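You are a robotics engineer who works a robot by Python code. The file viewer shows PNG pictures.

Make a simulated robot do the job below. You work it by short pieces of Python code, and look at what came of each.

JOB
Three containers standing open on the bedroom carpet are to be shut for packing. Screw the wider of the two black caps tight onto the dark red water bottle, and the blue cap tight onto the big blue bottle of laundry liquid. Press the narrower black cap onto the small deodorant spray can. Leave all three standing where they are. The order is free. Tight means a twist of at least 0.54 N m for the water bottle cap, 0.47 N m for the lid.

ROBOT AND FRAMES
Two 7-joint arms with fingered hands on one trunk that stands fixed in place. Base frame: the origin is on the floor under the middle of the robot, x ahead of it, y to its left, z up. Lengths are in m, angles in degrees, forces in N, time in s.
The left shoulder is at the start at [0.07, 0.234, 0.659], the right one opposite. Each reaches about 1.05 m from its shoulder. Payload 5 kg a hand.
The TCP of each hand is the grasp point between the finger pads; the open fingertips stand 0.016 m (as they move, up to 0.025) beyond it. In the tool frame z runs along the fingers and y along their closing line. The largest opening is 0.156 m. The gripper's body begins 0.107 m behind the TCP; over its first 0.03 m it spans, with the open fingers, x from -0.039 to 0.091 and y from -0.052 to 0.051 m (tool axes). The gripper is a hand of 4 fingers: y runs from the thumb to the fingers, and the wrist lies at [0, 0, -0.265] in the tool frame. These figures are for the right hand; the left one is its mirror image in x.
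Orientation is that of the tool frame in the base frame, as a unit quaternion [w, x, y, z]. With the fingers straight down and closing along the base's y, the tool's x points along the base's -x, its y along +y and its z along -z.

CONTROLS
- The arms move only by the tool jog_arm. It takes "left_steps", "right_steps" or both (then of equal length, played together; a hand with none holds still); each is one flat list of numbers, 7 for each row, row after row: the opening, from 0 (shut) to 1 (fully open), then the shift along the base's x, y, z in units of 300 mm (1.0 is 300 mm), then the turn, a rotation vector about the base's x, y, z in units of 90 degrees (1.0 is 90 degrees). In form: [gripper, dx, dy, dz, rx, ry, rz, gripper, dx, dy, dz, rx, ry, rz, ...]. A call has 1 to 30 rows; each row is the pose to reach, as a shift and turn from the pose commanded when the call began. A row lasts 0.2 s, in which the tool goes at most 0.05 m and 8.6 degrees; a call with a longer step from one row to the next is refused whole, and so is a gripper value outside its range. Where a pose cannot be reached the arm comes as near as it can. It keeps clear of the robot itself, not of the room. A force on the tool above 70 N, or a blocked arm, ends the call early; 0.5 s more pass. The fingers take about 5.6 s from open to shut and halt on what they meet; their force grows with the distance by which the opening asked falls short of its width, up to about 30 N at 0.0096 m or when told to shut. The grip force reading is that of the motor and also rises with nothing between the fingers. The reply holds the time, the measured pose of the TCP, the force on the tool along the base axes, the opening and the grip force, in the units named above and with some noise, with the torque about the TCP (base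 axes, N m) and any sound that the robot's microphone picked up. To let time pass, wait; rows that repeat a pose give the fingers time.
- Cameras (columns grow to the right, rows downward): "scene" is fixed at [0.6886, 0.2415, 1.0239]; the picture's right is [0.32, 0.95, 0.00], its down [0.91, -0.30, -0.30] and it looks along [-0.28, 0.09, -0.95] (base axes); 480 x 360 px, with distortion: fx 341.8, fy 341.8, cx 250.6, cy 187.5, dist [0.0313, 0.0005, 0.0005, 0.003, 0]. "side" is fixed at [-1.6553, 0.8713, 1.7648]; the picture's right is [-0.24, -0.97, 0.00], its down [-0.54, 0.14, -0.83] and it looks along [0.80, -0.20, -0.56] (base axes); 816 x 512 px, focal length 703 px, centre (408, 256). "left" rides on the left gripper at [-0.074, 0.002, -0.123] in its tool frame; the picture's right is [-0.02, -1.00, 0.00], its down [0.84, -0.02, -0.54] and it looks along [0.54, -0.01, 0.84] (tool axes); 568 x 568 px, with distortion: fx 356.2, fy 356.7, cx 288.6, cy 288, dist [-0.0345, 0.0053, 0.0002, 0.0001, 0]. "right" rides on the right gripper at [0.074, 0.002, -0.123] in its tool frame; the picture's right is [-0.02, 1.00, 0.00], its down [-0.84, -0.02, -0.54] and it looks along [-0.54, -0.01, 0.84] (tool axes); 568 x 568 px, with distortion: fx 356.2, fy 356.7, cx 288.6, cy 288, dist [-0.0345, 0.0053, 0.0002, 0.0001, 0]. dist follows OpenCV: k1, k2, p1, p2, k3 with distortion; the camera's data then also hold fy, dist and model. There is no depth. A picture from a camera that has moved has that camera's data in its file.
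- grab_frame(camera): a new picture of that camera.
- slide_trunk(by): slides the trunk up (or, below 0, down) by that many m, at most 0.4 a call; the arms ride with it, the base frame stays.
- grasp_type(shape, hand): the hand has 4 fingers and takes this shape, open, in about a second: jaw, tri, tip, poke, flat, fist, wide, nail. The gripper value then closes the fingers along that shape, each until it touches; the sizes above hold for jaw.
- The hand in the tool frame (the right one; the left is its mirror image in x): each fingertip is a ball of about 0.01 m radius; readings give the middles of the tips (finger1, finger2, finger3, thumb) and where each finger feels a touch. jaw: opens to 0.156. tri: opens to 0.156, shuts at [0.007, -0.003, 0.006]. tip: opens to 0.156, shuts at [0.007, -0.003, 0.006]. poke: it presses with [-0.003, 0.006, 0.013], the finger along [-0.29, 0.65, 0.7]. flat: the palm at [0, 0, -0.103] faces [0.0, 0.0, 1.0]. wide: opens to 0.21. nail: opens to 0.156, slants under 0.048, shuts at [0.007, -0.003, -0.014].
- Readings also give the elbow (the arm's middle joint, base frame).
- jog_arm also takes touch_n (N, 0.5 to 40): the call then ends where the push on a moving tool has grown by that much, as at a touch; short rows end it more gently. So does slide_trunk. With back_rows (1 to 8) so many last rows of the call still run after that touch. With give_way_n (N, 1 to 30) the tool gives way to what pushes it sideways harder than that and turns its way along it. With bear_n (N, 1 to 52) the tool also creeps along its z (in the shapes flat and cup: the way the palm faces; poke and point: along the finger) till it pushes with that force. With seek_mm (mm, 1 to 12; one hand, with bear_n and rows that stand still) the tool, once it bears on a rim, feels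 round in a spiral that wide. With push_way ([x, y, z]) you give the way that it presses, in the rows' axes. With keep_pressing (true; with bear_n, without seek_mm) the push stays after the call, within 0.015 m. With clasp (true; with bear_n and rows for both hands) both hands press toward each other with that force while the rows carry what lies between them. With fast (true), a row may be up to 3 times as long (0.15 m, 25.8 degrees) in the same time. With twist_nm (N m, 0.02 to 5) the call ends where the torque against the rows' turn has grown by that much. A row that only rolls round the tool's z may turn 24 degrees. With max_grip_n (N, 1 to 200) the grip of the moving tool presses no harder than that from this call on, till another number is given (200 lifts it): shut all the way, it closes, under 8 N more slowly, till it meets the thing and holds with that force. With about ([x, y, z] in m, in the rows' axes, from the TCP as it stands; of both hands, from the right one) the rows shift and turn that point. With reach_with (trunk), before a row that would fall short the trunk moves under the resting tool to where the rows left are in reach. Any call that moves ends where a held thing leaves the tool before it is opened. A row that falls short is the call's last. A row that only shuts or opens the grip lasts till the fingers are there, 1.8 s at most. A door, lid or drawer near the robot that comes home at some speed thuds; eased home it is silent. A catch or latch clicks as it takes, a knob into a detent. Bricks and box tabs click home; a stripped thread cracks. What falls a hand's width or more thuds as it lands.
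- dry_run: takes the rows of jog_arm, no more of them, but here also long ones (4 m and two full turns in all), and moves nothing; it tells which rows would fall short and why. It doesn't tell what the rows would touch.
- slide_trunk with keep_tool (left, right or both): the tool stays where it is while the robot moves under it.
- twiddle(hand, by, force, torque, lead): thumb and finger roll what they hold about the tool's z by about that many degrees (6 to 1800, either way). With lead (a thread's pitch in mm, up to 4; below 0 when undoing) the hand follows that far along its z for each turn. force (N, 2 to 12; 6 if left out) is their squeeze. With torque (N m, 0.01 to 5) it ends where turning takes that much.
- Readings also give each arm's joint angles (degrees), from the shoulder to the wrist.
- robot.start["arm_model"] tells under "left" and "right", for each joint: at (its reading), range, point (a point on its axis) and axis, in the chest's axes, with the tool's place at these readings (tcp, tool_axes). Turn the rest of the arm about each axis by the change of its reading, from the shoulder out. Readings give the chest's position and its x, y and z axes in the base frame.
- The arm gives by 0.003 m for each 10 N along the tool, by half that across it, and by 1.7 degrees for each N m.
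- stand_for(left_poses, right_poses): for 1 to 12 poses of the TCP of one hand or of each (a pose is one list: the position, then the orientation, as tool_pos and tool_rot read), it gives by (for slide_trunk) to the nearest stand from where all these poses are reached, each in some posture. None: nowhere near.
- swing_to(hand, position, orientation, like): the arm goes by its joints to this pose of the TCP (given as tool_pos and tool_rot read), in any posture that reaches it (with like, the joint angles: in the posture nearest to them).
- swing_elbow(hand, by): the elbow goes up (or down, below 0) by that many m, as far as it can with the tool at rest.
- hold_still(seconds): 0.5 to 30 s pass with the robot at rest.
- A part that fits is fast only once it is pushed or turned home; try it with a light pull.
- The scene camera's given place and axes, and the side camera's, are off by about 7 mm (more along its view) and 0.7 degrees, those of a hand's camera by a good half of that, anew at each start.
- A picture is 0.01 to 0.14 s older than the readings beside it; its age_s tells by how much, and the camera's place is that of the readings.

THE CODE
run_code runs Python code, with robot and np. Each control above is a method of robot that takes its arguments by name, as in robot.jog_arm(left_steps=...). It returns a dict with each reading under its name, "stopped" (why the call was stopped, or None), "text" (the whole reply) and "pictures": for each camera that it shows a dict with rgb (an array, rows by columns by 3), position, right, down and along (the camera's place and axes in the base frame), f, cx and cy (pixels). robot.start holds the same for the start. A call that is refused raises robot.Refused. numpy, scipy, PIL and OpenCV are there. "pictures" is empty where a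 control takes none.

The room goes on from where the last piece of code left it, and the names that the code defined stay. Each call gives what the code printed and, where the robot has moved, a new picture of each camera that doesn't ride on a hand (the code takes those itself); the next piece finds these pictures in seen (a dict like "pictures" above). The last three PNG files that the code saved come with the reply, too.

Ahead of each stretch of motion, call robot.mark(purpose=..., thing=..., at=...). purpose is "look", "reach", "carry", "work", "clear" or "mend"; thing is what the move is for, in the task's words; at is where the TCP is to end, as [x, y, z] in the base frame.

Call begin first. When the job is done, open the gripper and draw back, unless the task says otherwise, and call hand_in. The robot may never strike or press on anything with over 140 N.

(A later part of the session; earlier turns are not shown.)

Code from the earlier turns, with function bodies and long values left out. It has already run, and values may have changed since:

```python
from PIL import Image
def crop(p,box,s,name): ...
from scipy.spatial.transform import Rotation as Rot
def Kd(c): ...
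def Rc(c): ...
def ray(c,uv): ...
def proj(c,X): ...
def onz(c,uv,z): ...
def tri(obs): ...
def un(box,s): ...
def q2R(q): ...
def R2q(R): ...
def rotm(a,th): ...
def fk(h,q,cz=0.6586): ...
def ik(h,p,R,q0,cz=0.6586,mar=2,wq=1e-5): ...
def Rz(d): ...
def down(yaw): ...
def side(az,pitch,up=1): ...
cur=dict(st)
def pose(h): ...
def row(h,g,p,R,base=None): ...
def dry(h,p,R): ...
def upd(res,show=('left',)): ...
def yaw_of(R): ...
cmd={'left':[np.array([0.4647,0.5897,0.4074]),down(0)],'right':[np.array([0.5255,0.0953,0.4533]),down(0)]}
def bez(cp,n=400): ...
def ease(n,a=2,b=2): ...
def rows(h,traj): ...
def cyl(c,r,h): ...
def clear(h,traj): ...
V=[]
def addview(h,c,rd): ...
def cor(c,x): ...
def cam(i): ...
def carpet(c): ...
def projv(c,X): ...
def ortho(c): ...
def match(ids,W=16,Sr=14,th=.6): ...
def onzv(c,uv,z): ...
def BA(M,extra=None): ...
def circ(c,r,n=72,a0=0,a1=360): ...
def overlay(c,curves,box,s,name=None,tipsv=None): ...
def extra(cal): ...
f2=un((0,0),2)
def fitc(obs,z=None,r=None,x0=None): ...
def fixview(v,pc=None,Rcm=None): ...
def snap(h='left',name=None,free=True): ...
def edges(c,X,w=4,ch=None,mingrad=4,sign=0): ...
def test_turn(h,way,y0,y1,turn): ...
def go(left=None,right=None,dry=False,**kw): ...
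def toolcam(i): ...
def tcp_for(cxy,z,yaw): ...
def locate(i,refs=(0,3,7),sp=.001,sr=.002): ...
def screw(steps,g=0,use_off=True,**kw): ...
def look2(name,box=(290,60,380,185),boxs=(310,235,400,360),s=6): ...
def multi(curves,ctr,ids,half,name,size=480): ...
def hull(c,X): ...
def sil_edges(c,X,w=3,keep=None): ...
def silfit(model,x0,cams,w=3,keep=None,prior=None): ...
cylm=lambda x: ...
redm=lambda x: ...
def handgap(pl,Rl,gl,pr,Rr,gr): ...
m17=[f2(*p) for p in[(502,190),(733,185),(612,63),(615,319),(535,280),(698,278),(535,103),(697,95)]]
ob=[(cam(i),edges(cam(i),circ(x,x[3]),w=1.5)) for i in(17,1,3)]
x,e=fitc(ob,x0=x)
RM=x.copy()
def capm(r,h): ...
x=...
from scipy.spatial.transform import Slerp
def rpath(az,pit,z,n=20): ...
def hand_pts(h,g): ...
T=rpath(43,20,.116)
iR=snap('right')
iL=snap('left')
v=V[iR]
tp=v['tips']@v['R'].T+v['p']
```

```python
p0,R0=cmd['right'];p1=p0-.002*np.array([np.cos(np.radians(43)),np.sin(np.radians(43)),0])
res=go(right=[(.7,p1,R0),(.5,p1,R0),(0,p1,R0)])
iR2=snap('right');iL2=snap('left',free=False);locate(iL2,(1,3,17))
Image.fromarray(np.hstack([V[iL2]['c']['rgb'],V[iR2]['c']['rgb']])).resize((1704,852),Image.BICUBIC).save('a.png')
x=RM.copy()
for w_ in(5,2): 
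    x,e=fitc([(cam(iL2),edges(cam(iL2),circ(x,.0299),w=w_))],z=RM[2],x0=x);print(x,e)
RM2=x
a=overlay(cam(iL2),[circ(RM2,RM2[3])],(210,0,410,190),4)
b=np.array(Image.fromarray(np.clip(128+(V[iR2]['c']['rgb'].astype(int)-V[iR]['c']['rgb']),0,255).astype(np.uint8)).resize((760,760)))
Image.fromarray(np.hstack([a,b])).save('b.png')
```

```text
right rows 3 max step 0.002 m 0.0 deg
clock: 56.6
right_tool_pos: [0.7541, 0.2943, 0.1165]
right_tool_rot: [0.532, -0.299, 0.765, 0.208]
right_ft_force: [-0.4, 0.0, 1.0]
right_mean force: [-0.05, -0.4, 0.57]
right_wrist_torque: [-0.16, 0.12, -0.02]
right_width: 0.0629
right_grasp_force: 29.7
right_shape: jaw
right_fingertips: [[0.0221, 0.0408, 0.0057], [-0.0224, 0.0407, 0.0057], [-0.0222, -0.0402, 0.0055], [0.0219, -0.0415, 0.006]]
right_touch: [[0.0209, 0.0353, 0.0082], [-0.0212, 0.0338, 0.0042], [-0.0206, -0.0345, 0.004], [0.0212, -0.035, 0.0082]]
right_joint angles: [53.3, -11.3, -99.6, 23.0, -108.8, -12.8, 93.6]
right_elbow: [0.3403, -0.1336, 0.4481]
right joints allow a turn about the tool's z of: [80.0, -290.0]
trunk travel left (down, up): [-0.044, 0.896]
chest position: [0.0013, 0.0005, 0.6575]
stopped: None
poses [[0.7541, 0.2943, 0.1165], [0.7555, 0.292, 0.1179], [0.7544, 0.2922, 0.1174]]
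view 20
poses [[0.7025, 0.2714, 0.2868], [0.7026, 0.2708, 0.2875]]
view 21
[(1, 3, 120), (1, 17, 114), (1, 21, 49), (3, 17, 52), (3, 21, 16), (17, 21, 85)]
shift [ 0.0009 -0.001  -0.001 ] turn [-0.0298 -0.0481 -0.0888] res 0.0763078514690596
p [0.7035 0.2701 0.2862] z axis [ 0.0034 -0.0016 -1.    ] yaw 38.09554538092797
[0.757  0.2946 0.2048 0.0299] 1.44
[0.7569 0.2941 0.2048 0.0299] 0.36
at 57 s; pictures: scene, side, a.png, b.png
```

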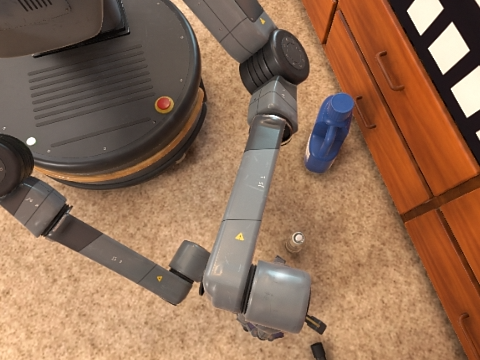

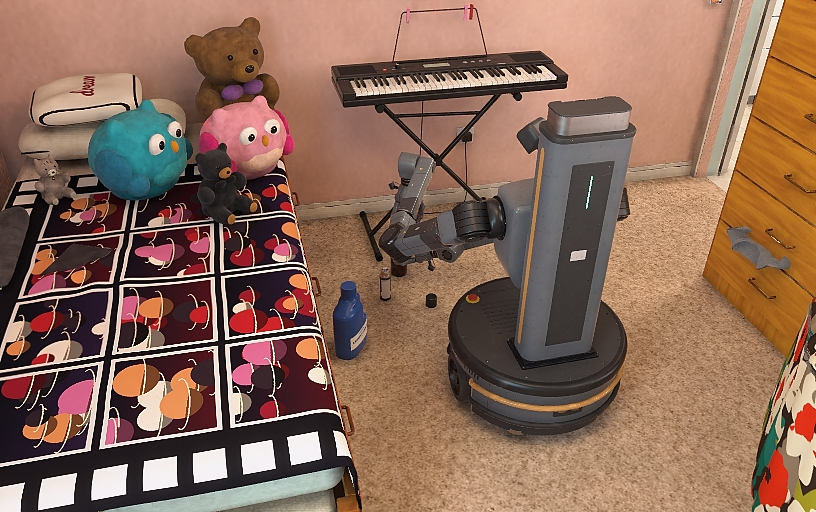

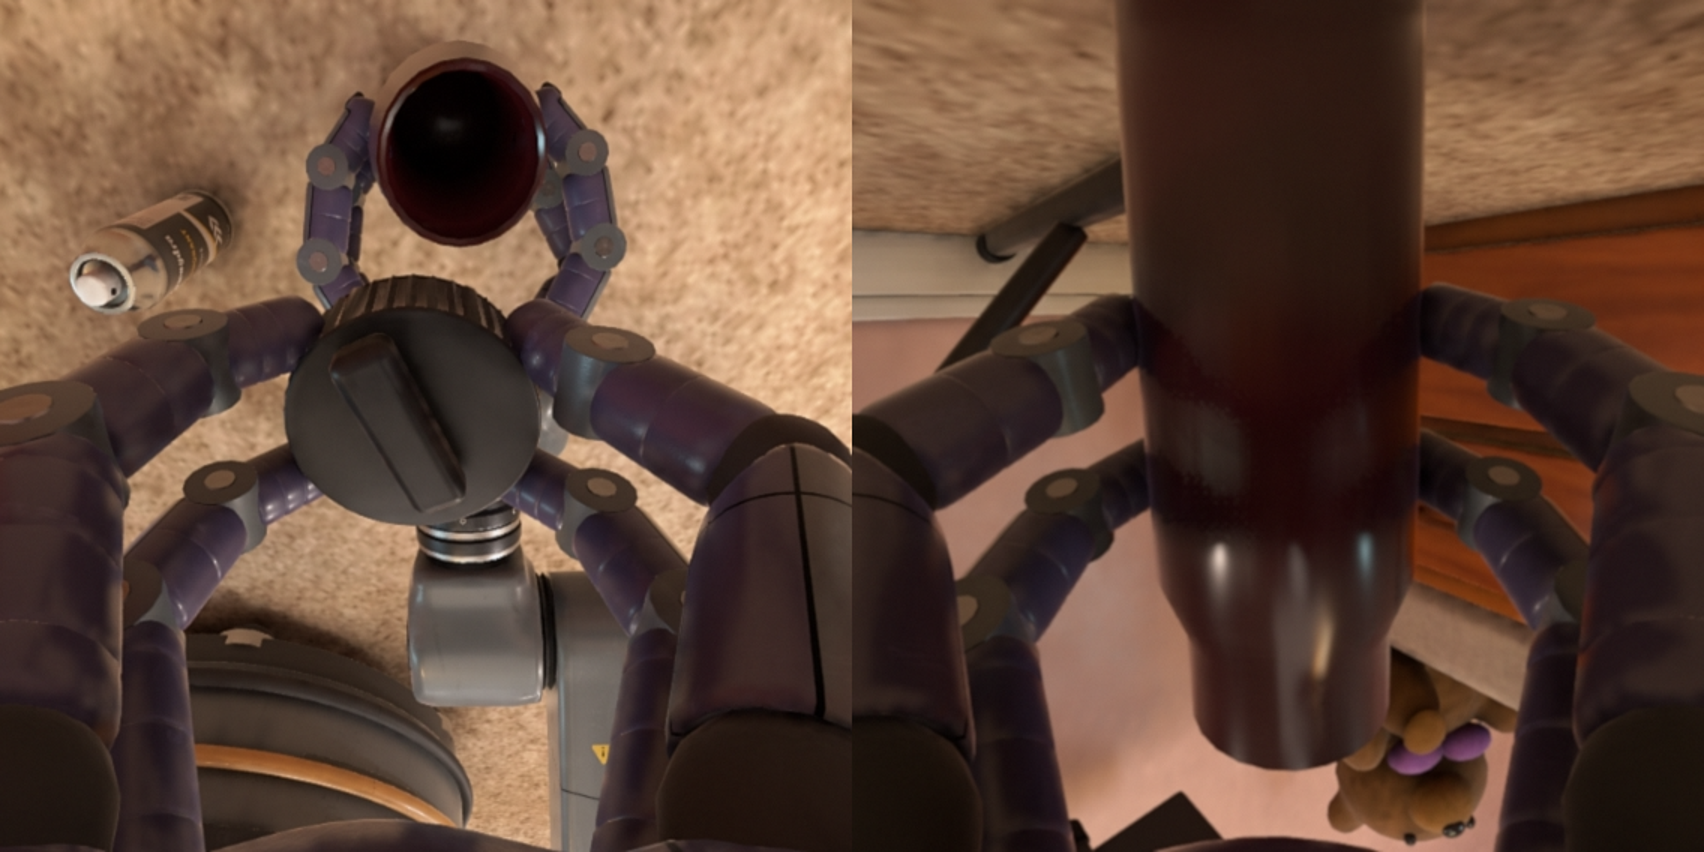

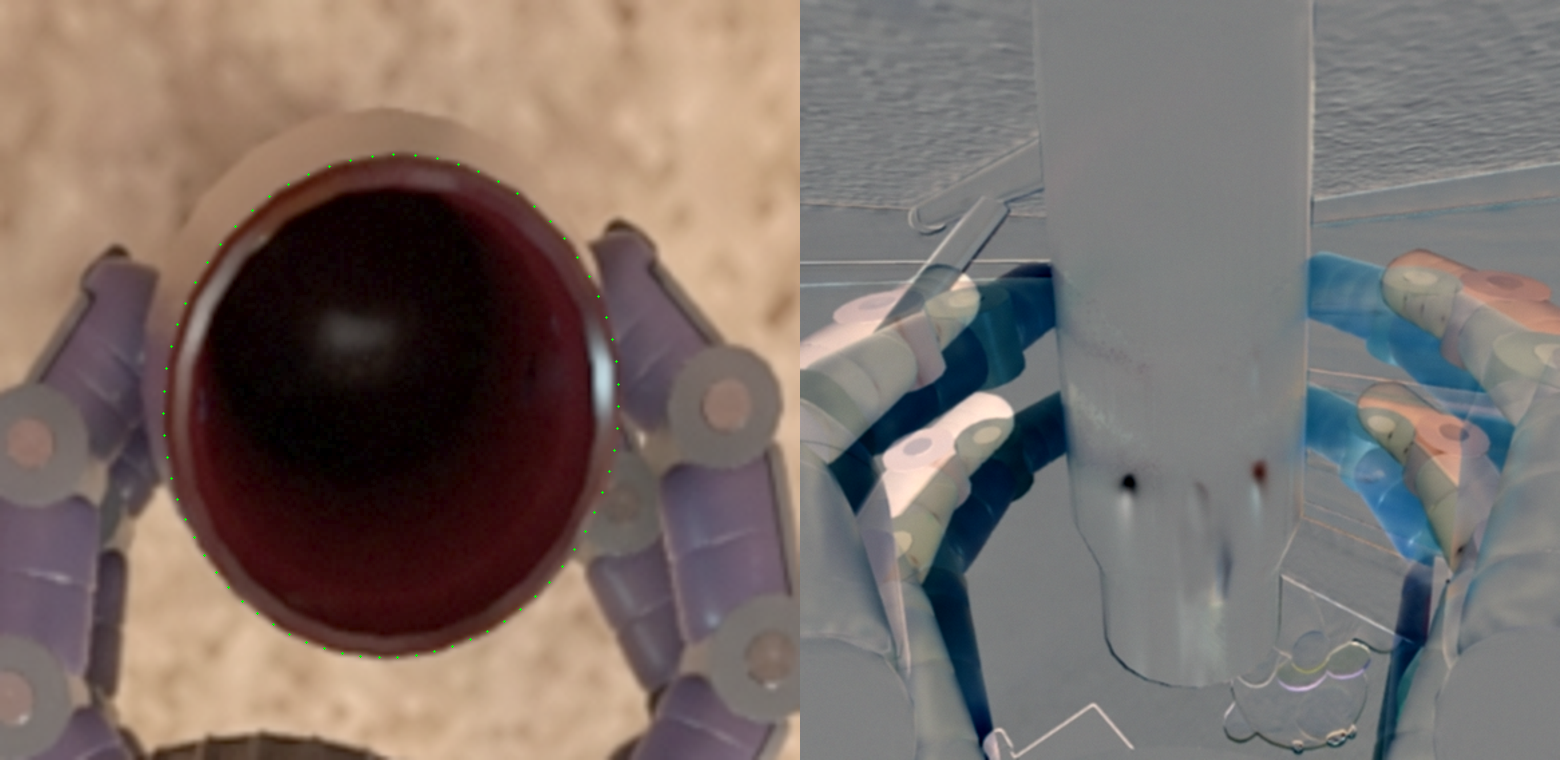

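```python
off=np.array([-.0006,.0005,0]);cmd['left']=[V[21]['p'].copy(),V[21]['R'].copy()]
p1=tcp_for(RM2,.256,398)
B=bez([cmd['left'][0],p1+[0,0,.03],p1]);n=6;u=ease(n,1,2)
robot.mark(purpose='carry',thing='wider black cap',at=[float(p1[0]),float(p1[1]),.207])
go(left=[(0,B(u[i]),down(398)) for i in range(n)])
iL=snap('left');locate(iL,(1,3,17));iR=snap('right')
c=cam(iL);print('mouth',fitc([(c,edges(c,circ(RM2,RM2[3],20,38-35,38+35),w=2))],z=RM2[2],r=RM2[3],x0=RM2),'cap',V[iL]['p']+V[iL]['R']@(off+[0,0,.0195]))
cb=V[iL]['p']+V[iL]['R']@(off+[0,0,.0195])
Image.fromarray(np.hstack([overlay(c,[circ(RM2,RM2[3])],(170,110,390,360),4),overlay(cam(iR),[circ(RM2,RM2[3]),circ(cb,.034)],(190,318,390,568),4)])).save('a.png')
```

```text
left rows 6 max step 0.016 m 0.2 deg
clock: 58.3
left_tool_pos: [0.7571, 0.295, 0.2555]
left_tool_rot: [-0.004, -0.327, 0.945, 0.003]
left_ft_force: [0.7, 0.6, 0.3]
left_wrist_torque: [0.03, -0.01, 0.01]
left_width: 0.0484
left_grasp_force: 30.4
left_shape: jaw
left_fingertips: [[-0.0213, 0.0332, 0.0053], [0.0216, 0.0338, 0.007], [0.0217, -0.0319, 0.0039], [-0.023, -0.0323, 0.0047]]
left_touch: [[-0.0186, 0.0285, 0.0049], [0.0184, 0.0286, 0.0056], [0.0184, -0.0273, 0.0051], [-0.0188, -0.0276, 0.0049]]
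left_joint angles: [51.0, 27.5, -42.0, 69.2, 48.3, -99.6, 151.4]
left_elbow: [0.3334, 0.3756, 0.4742]
left joints allow a turn about the tool's z of: [330.0, -50.0]
trunk travel left (down, up): [-0.044, 0.896]
chest position: [0.0013, 0.0005, 0.6575]
stopped: None
poses [[0.7571, 0.295, 0.2555], [0.7572, 0.2947, 0.2546], [0.7567, 0.2933, 0.256]]
view 22
[(1, 3, 120), (1, 17, 114), (1, 22, 73), (3, 17, 52), (3, 22, 59), (17, 22, 69)]
shift [ 0.0002 -0.0007  0.0002] turn [-0.0322  0.0703 -0.0357] res 0.07428611496163029
p [0.7572 0.2936 0.2556] z axis [-0.0062  0.0009 -1.    ] yaw 38.10489117913198
poses [[0.7541, 0.2943, 0.1166], [0.7556, 0.2921, 0.1179], [0.7544, 0.2922, 0.1174]]
view 23
mouth (array([0.7564, 0.2936, 0.2048, 0.0299]), 0.13) cap [0.7573 0.2944 0.2361]
at 58 s; pictures: scene, side, a.png
```

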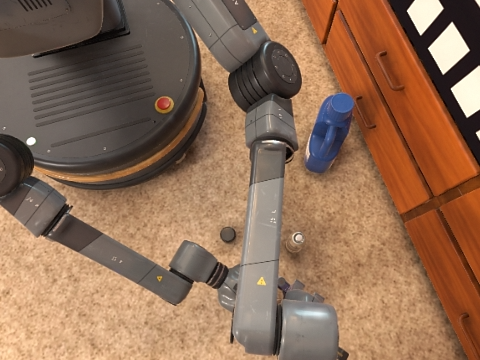

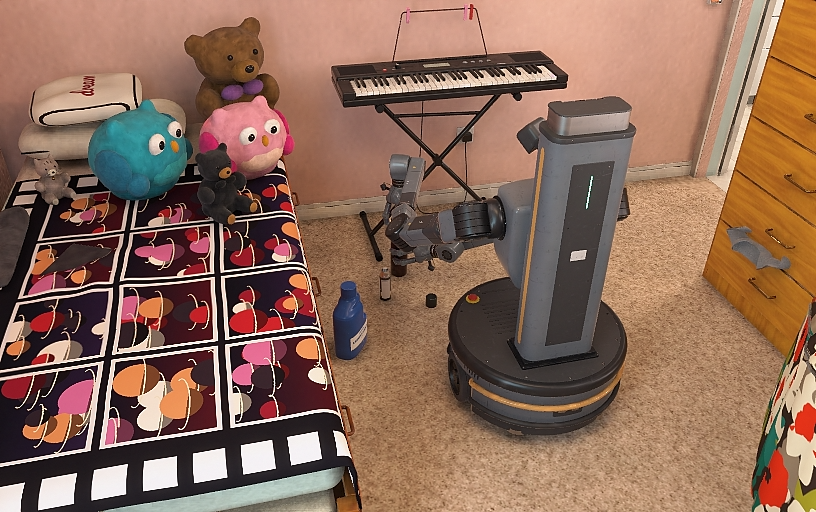

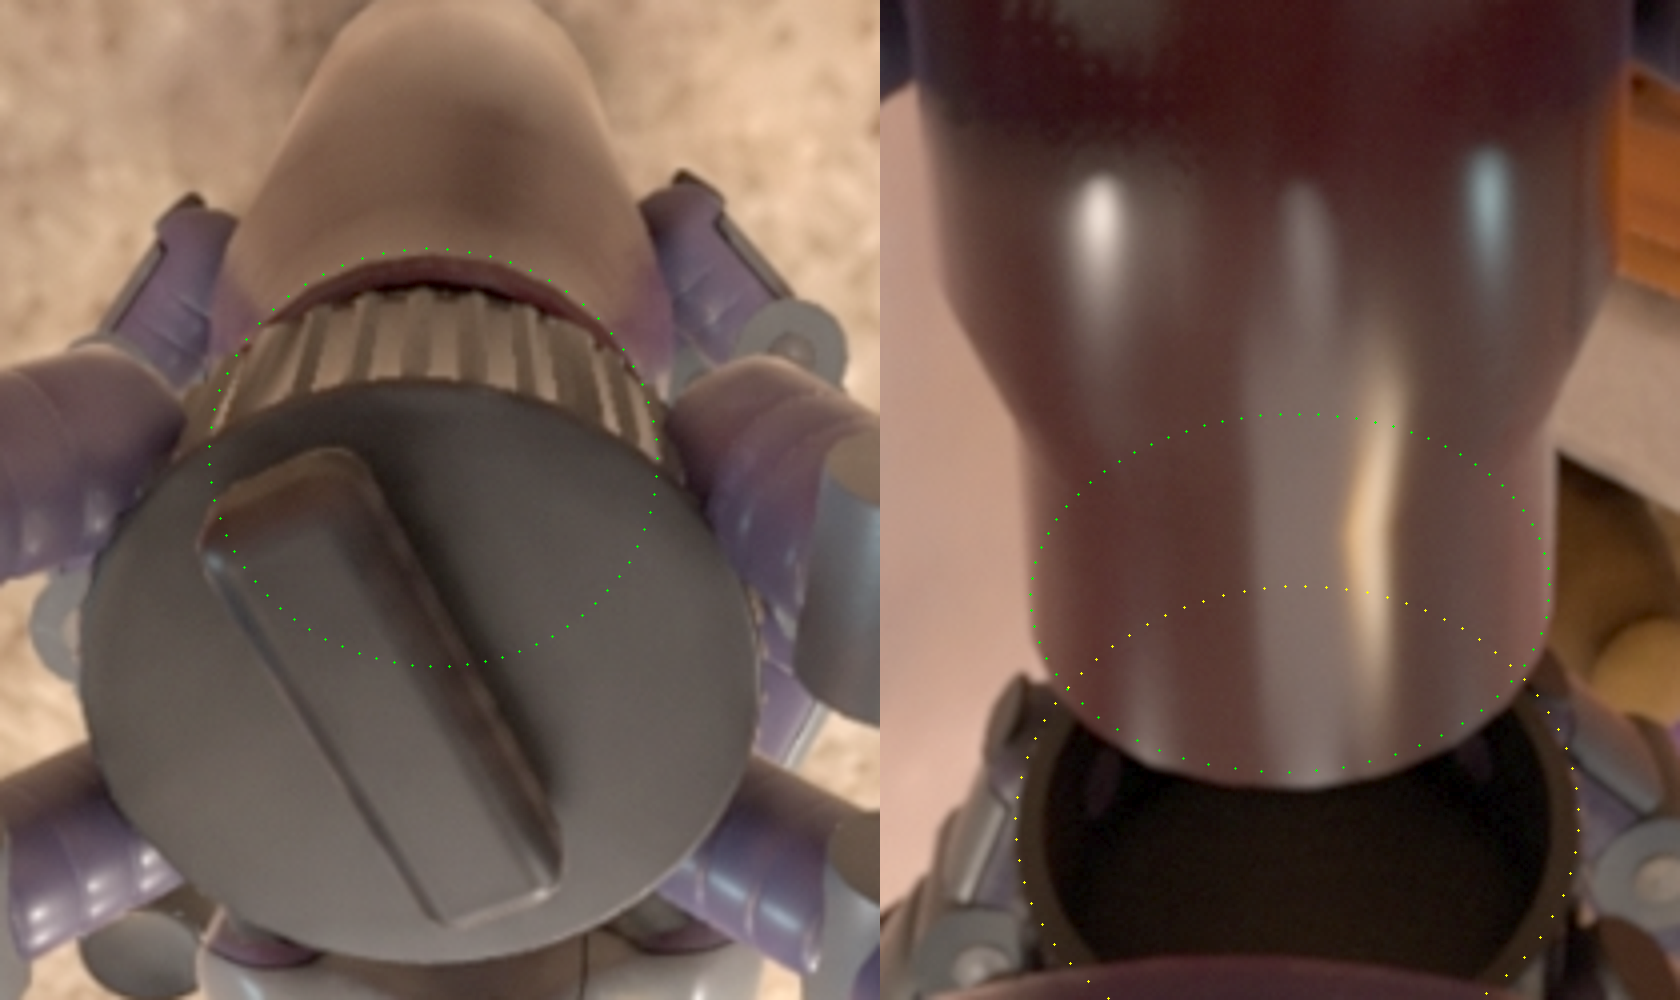

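```python
cmd['left']=[V[iL]['p'].copy(),V[iL]['R'].copy()]
p1=tcp_for([.7565,.2937],.252,398);Rt=Rot.from_rotvec([.002,-.002,0]).as_matrix()@down(398);print(Rt[:,2])
res=go(left=[(0,p1-[0,0,d],Rt) for d in np.arange(0,.0595,.0049)],touch_n=5)
iL=snap('left',free=False);iR=snap('right')
def both(name): Image.fromarray(np.hstack([overlay(cam(iL),[],(150,110,400,360),3.2),overlay(cam(iR),[],(165,318,415,568),3.2)])).save(name)
both('a.png');print(cur['right_ft_force'],cur['right_wrist_torque'])
```

```text
[ 0.002  0.002 -1.   ]
left rows 13 max step 0.005 m 0.5 deg
clock: 60.5
left_tool_pos: [0.7573, 0.2935, 0.2235]
left_tool_rot: [0.001, -0.326, 0.945, -0.001]
left_ft_force: [-0.3, -0.5, 0.0]
left_wrist_torque: [0.0, -0.03, -0.01]
left_width: 0.0488
left_grasp_force: 30.2
left_shape: jaw
left_fingertips: [[-0.0224, 0.0323, 0.0047], [0.0222, 0.0318, 0.0052], [0.0217, -0.0319, 0.0039], [-0.023, -0.0323, 0.0047]]
left_touch: [[-0.0183, 0.0276, 0.0057], [0.0182, 0.0279, 0.0053], [0.018, -0.0284, 0.0057], [-0.0198, -0.0271, 0.0051]]
left_joint angles: [49.6, 27.4, -43.4, 67.9, 48.1, -95.9, 151.3]
left_elbow: [0.329, 0.3723, 0.4638]
left joints allow a turn about the tool's z of: [330.0, -50.0]
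trunk travel left (down, up): [-0.044, 0.896]
chest position: [0.0012, 0.0005, 0.657]
stopped in row 9 (left hand): the force on the tool changed by as much as was asked; the commanded pose now lies on the row's line, as far along as the tool got
stopped: stopped in row 9 (left hand): the force on the tool changed by as much as was asked; the commanded pose now lies on the row's line, as far along as the tool got
poses [[0.7573, 0.2935, 0.2235], [0.7577, 0.2927, 0.2246]]
view 24
poses [[0.7544, 0.2946, 0.1165], [0.7556, 0.2925, 0.1169], [0.7544, 0.2922, 0.1174]]
view 25
[0.8, 0.4, 1.6] [-0.08, 0.09, 0.04]
at 61 s; pictures: scene, side, a.png
```

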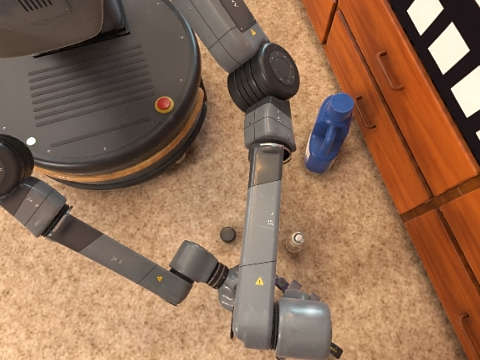

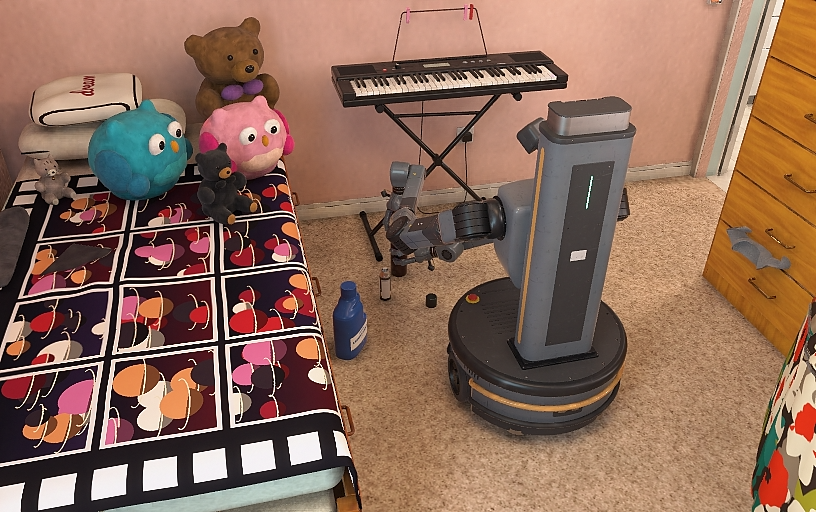

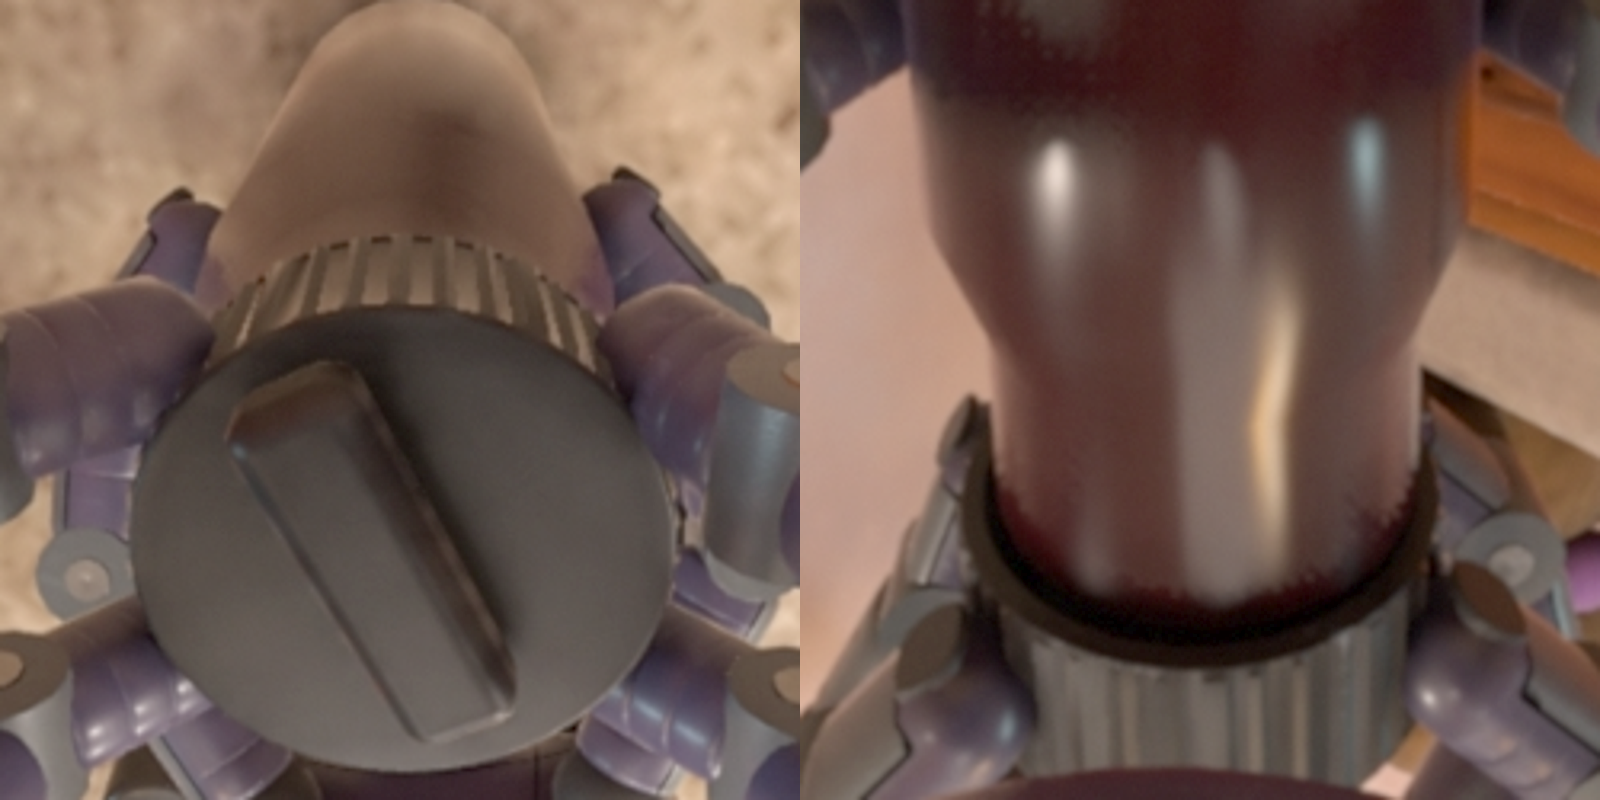

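```python
p0=np.array([.7575,.2931,.224]);cmd['left']=[p0,Rt]
p1=p0+[-.0010,.0005,.0005]
res=go(left=[(0,p1-[0,0,d],Rt) for d in [0,.001,.003,.006,.010,.014,.018,.022,.026,.03]],touch_n=7)
iL=snap('left',free=False);iR=snap('right');both('a.png');print(cur['right_ft_force'],cur['right_wrist_torque'])
```

```text
left rows 10 max step 0.004 m 0.0 deg
clock: 62.2
left_tool_pos: [0.756, 0.2947, 0.2238]
left_tool_rot: [0.008, -0.326, 0.946, 0.001]
left_ft_force: [1.5, -0.3, 1.4]
left_wrist_torque: [0.05, -0.08, -0.01]
left_width: 0.0488
left_grasp_force: 30.3
left_shape: jaw
left_fingertips: [[-0.0224, 0.0323, 0.0047], [0.0222, 0.0318, 0.0052], [0.0217, -0.0319, 0.0039], [-0.023, -0.0323, 0.0047]]
left_touch: [[-0.0183, 0.0271, 0.0049], [0.0177, 0.0282, 0.005], [0.0195, -0.0284, 0.0049], [-0.0185, -0.0278, 0.005]]
left_joint angles: [48.9, 27.7, -43.2, 68.9, 47.4, -95.7, 151.6]
left_elbow: [0.326, 0.3779, 0.4644]
left joints allow a turn about the tool's z of: [330.0, -50.0]
trunk travel left (down, up): [-0.043, 0.897]
chest position: [-0.001, 0.0, 0.656]
stopped in row 6 (left hand): the force on the tool changed by as much as was asked; the commanded pose now lies on the row's line, as far along as the tool got
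stopped: stopped in row 6 (left hand): the force on the tool changed by as much as was asked; the commanded pose now lies on the row's line, as far along as the tool got
poses [[0.756, 0.2947, 0.2238], [0.755, 0.2936, 0.2243]]
view 26
poses [[0.7552, 0.2927, 0.1167], [0.7557, 0.2933, 0.1169], [0.7544, 0.2922, 0.1174]]
view 27
[-1.2, 0.6, 2.0] [-0.06, 0.06, 0.01]
at 62 s; pictures: scene, side, a.png
```

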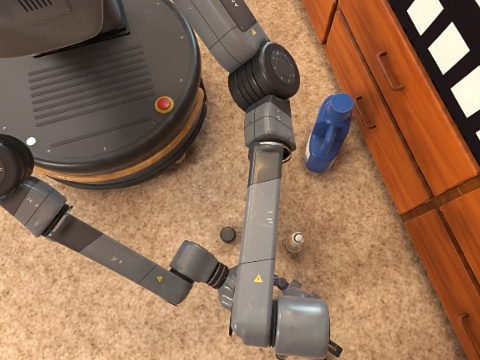

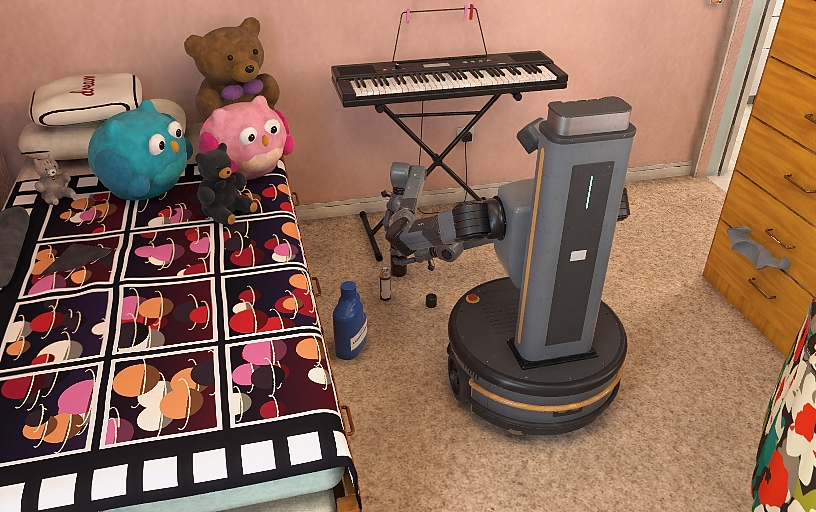

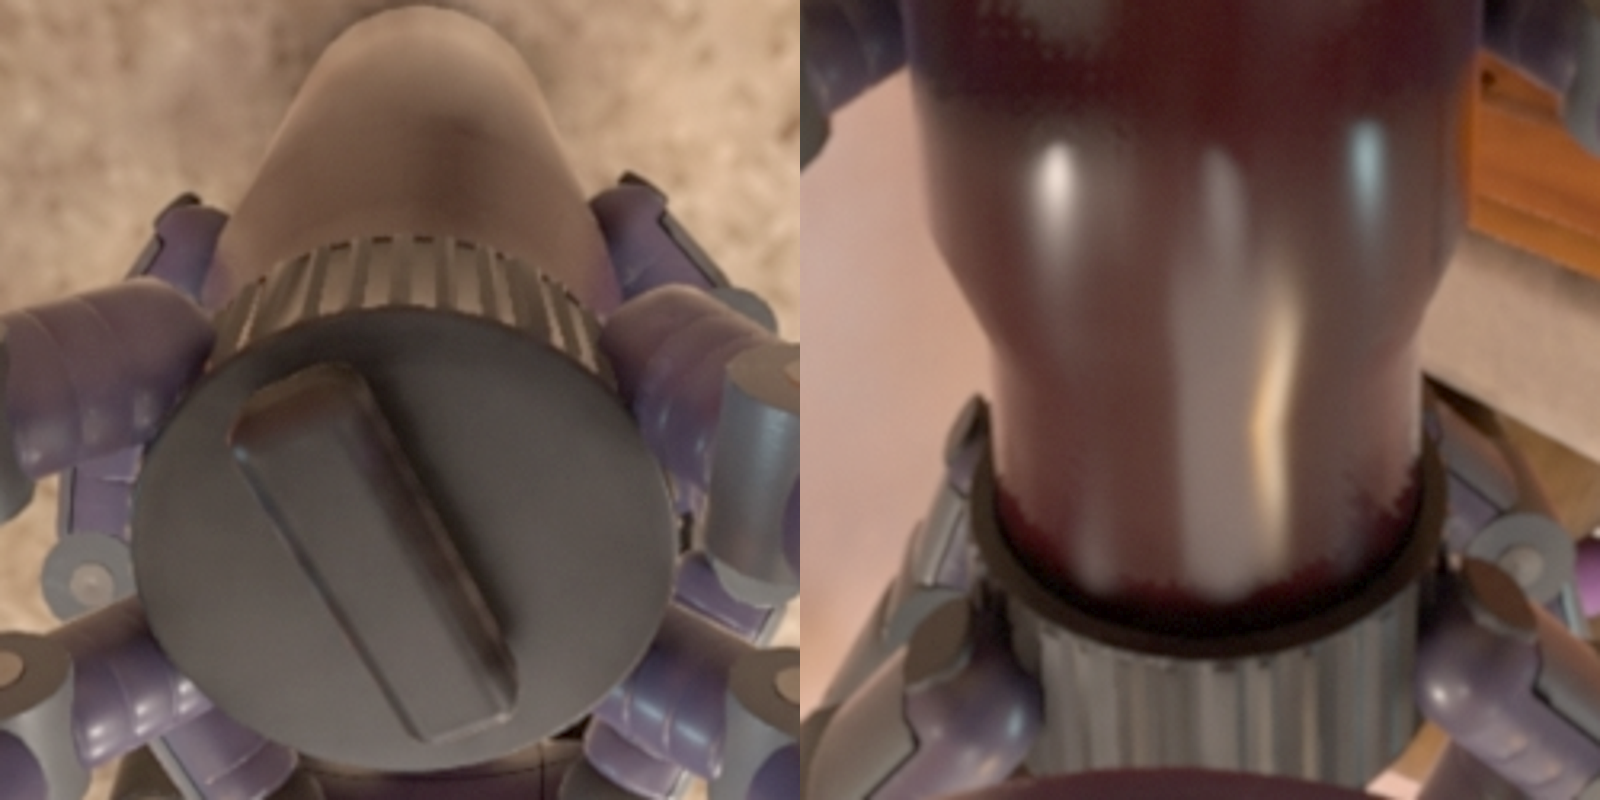

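```python
cmd['left']=[V[iL]['p'].copy(),V[iL]['R'].copy()];p0=cmd['left'][0]
p1=p0+[.0011,.0006,.0008]
go(left=[(0,p1,Rt)])
res=go(left=[(0,p1,Rt)]*3,bear_n=10,seek_mm=3)
iL=snap('left',free=False);iR=snap('right');both('a.png');print(cur['right_ft_force'],cur['right_wrist_torque'])
```

```text
left rows 1 max step 0.001 m 0.7 deg
clock: 62.9
left_tool_pos: [0.7553, 0.2946, 0.2249]
left_tool_rot: [-0.002, -0.322, 0.947, -0.001]
left_ft_force: [2.4, 0.0, 1.6]
left_wrist_torque: [0.02, -0.03, 0.03]
left_width: 0.0488
left_grasp_force: 30.4
left_shape: jaw
left_fingertips: [[-0.0224, 0.0323, 0.0047], [0.0222, 0.0318, 0.0052], [0.0217, -0.0319, 0.0039], [-0.023, -0.0323, 0.0047]]
left_touch: [[-0.0183, 0.0273, 0.005], [0.0177, 0.0281, 0.0048], [0.0191, -0.0269, 0.0049], [-0.0196, -0.0275, 0.0058]]
left_joint angles: [49.7, 27.2, -43.2, 67.5, 48.1, -96.2, 150.5]
left_elbow: [0.3317, 0.3743, 0.4681]
left joints allow a turn about the tool's z of: [330.0, -50.0]
trunk travel left (down, up): [-0.043, 0.897]
chest position: [-0.0011, 0.0, 0.6561]
stopped: None
left rows 3 max step 0.000 m 0.0 deg
clock: 67.0
left_tool_pos: [0.7575, 0.2966, 0.2035]
left_tool_rot: [0.008, -0.318, 0.948, -0.001]
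left_ft_force: [1.1, 0.5, 1.9]
left_mean force: [-0.17, 0.04, 3.71]
left_wrist_torque: [0.0, 0.12, -0.01]
left_width: 0.0494
left_grasp_force: 29.7
left_shape: jaw
left_fingertips: [[-0.0224, 0.0323, 0.0047], [0.0222, 0.0318, 0.0052], [0.0217, -0.0319, 0.0039], [-0.023, -0.0323, 0.0047]]
left_touch: [[-0.0177, 0.0279, 0.0046], [0.0179, 0.0285, 0.0046], [0.0184, -0.0281, 0.0054], [-0.019, -0.027, 0.0048]]
left_joint angles: [48.2, 26.8, -43.2, 66.5, 46.5, -93.5, 149.5]
left_elbow: [0.3309, 0.3707, 0.4592]
left joints allow a turn about the tool's z of: [330.0, -50.0]
the left tool went since the first touch: [0.0011, 0.0009, -0.02]
trunk travel left (down, up): [-0.043, 0.897]
chest position: [-0.0011, -0.0001, 0.656]
stopped in row 3 (left hand): it sank and bears again, or is held from two sides; the commanded pose is now the measured one
stopped: stopped in row 3 (left hand): it sank and bears again, or is held from two sides; the commanded pose is now the measured one
poses [[0.7575, 0.2966, 0.2035], [0.7579, 0.2938, 0.2043]]
view 28
poses [[0.7551, 0.2924, 0.1164], [0.7561, 0.2924, 0.1171], [0.7544, 0.2922, 0.1174]]
view 29
[-1.8, -1.5, 3.4] [-0.09, 0.1, -0.04]
at 67 s; pictures: scene, side, a.png
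```

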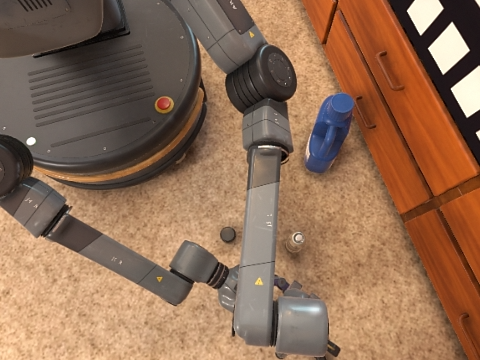

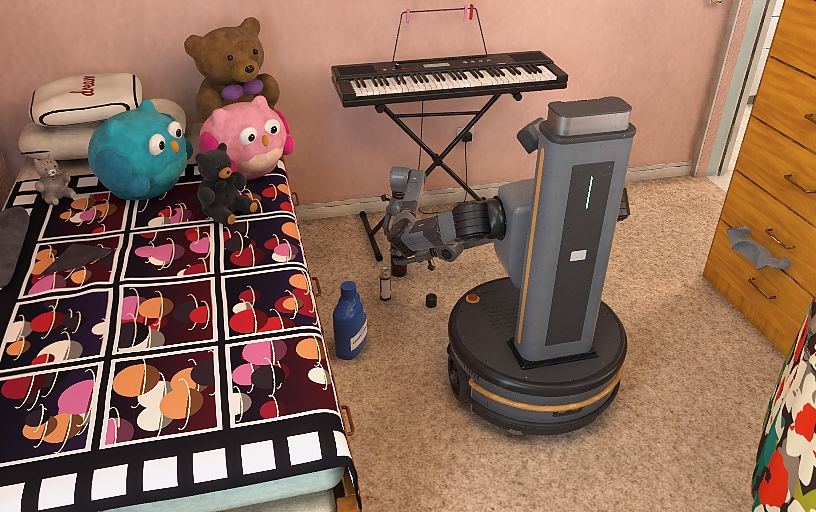

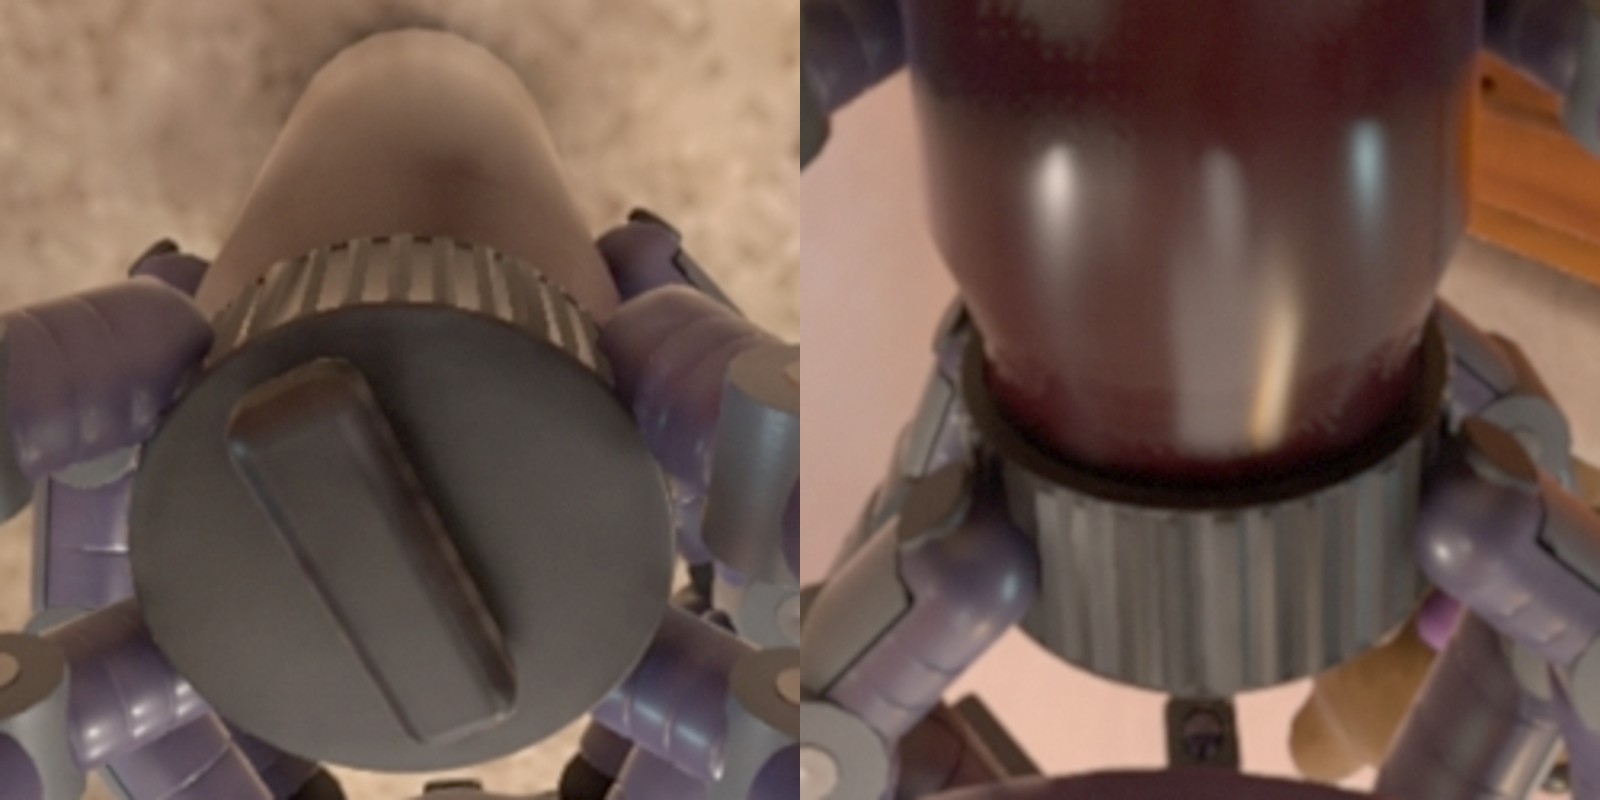

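```python
cmd['left']=[V[iL]['p'].copy(),V[iL]['R'].copy()]
p0,R0=cmd['left'];y0=yaw_of(R0)+360;c0=p0+R0@off
steps=[6,12]+[15]*11+[12,10]+[8]*15
robot.mark(purpose='work',thing='wider black cap',at=[float(p0[0]),float(p0[1]),.2])
res=go(left=[(0,c0-down(y0-a)@off,down(y0-a)) for a in np.cumsum(steps)],bear_n=9,twist_nm=.32)
print('yaw',y0,yaw_of(pose('left')[1])%360)
iL=snap('left',free=False);iR=snap('right');both('a.png');print(cur['right_ft_force'],cur['right_wrist_torque'])
```

```text
left rows 30 max step 0.000 m 15.0 deg
clock: 72.0
left_tool_pos: [0.7588, 0.2968, 0.2013]
left_tool_rot: [-0.003, 0.948, -0.319, -0.002]
left_ft_force: [-1.2, 0.7, 3.4]
left_wrist_torque: [0.02, 0.01, -0.24]
left_width: 0.0494
left_grasp_force: 30.2
left_shape: jaw
left_fingertips: [[-0.0224, 0.0323, 0.0047], [0.0222, 0.0318, 0.0052], [0.0217, -0.0319, 0.0039], [-0.023, -0.0323, 0.0047]]
left_touch: [[-0.0183, 0.0281, 0.0048], [0.0176, 0.0278, 0.0051], [0.0178, -0.0284, 0.0048], [-0.0185, -0.0262, 0.005]]
left_joint angles: [60.2, 34.4, -66.9, 66.5, 65.5, -85.2, -98.8]
left_elbow: [0.3422, 0.4057, 0.5163]
left joints allow a turn about the tool's z of: [70.0, -300.0]
trunk travel left (down, up): [-0.043, 0.897]
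chest position: [-0.0012, -0.0001, 0.656]
stopped in row 23 (left hand): the torque grew by the amount asked; the commanded pose is now the measured one
stopped: stopped in row 23 (left hand): the torque grew by the amount asked; the commanded pose is now the measured one
yaw 397.0599690862289 142.80476495836012
poses [[0.7588, 0.2968, 0.2013], [0.7593, 0.2955, 0.2007]]
view 30
poses [[0.7563, 0.2938, 0.1172], [0.7564, 0.2934, 0.1175], [0.7544, 0.2922, 0.1174]]
view 31
[1.9, 1.0, 2.2] [-0.02, 0.04, 0.26]
at 72 s; pictures: scene, side, a.png
```

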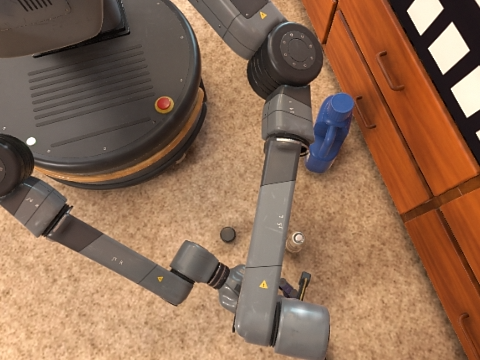

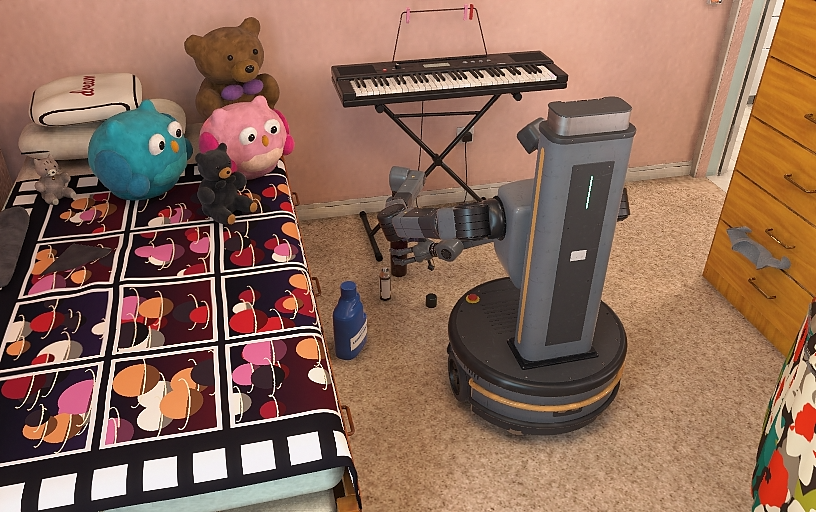

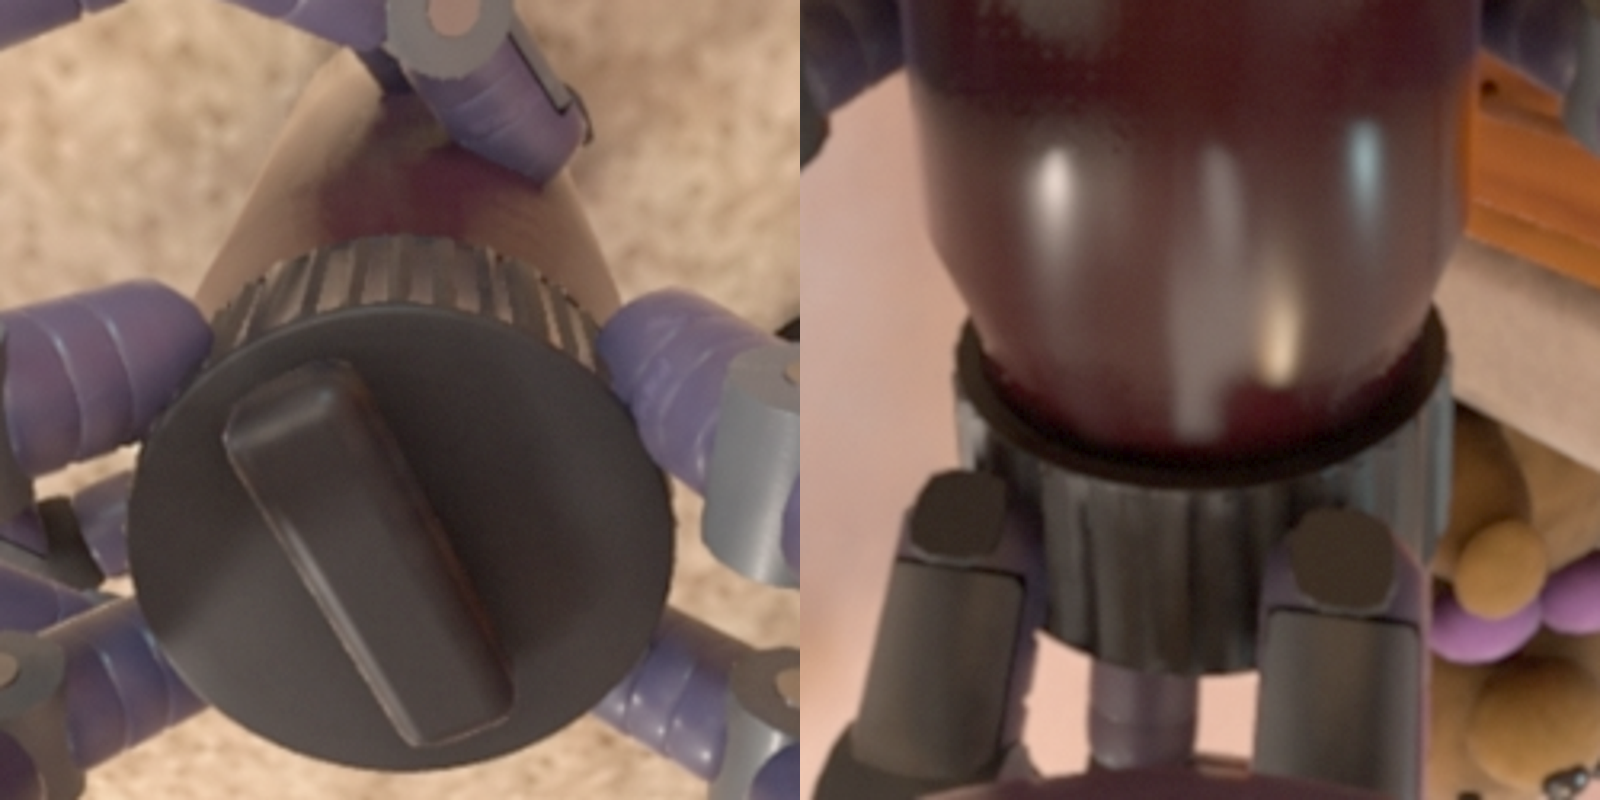

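```python
res=screw([1.5,2.5,2.5,2.5,1.5,0,0],use_off=False,bear_n=8,twist_nm=1.05)
print('yaw',yaw_of(pose('left')[1])%360,cur['right_ft_force'],cur['right_wrist_torque'])
iL=snap('left',free=False);iR=snap('right');both('a.png')
```

```text
left rows 7 max step 0.000 m 2.5 deg
clock: 75.2
left_tool_pos: [0.7607, 0.296, 0.1999]
left_tool_rot: [-0.004, 0.922, -0.387, 0.0]
left_ft_force: [2.4, 1.0, 7.2]
left_mean force: [2.28, 0.86, 7.54]
left_wrist_torque: [-0.02, 0.09, 0.78]
left_width: 0.0494
left_grasp_force: 30.2
left_shape: jaw
left_fingertips: [[-0.0224, 0.0323, 0.0047], [0.0222, 0.0318, 0.0052], [0.0217, -0.0319, 0.0039], [-0.023, -0.0323, 0.0047]]
left_touch: [[-0.0185, 0.0267, 0.0054], [0.0175, 0.0277, 0.0047], [0.0187, -0.0286, 0.0051], [-0.0189, -0.0271, 0.0051]]
left_joint angles: [60.5, 34.3, -67.5, 66.1, 65.7, -84.7, -107.4]
left_elbow: [0.3438, 0.4073, 0.517]
left joints allow a turn about the tool's z of: [60.0, -310.0]
trunk travel left (down, up): [-0.043, 0.897]
chest position: [-0.0005, -0.0002, 0.6582]
stopped: None
yaw 134.46120112219438 [-6.3, -2.3, 8.7] [-0.11, 0.17, -0.76]
poses [[0.7607, 0.296, 0.1999], [0.7602, 0.2948, 0.2019]]
view 32
poses [[0.7584, 0.2937, 0.1162], [0.7582, 0.2947, 0.1169], [0.7544, 0.2922, 0.1174]]
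view 33
at 75 s; pictures: scene, side, a.png
```

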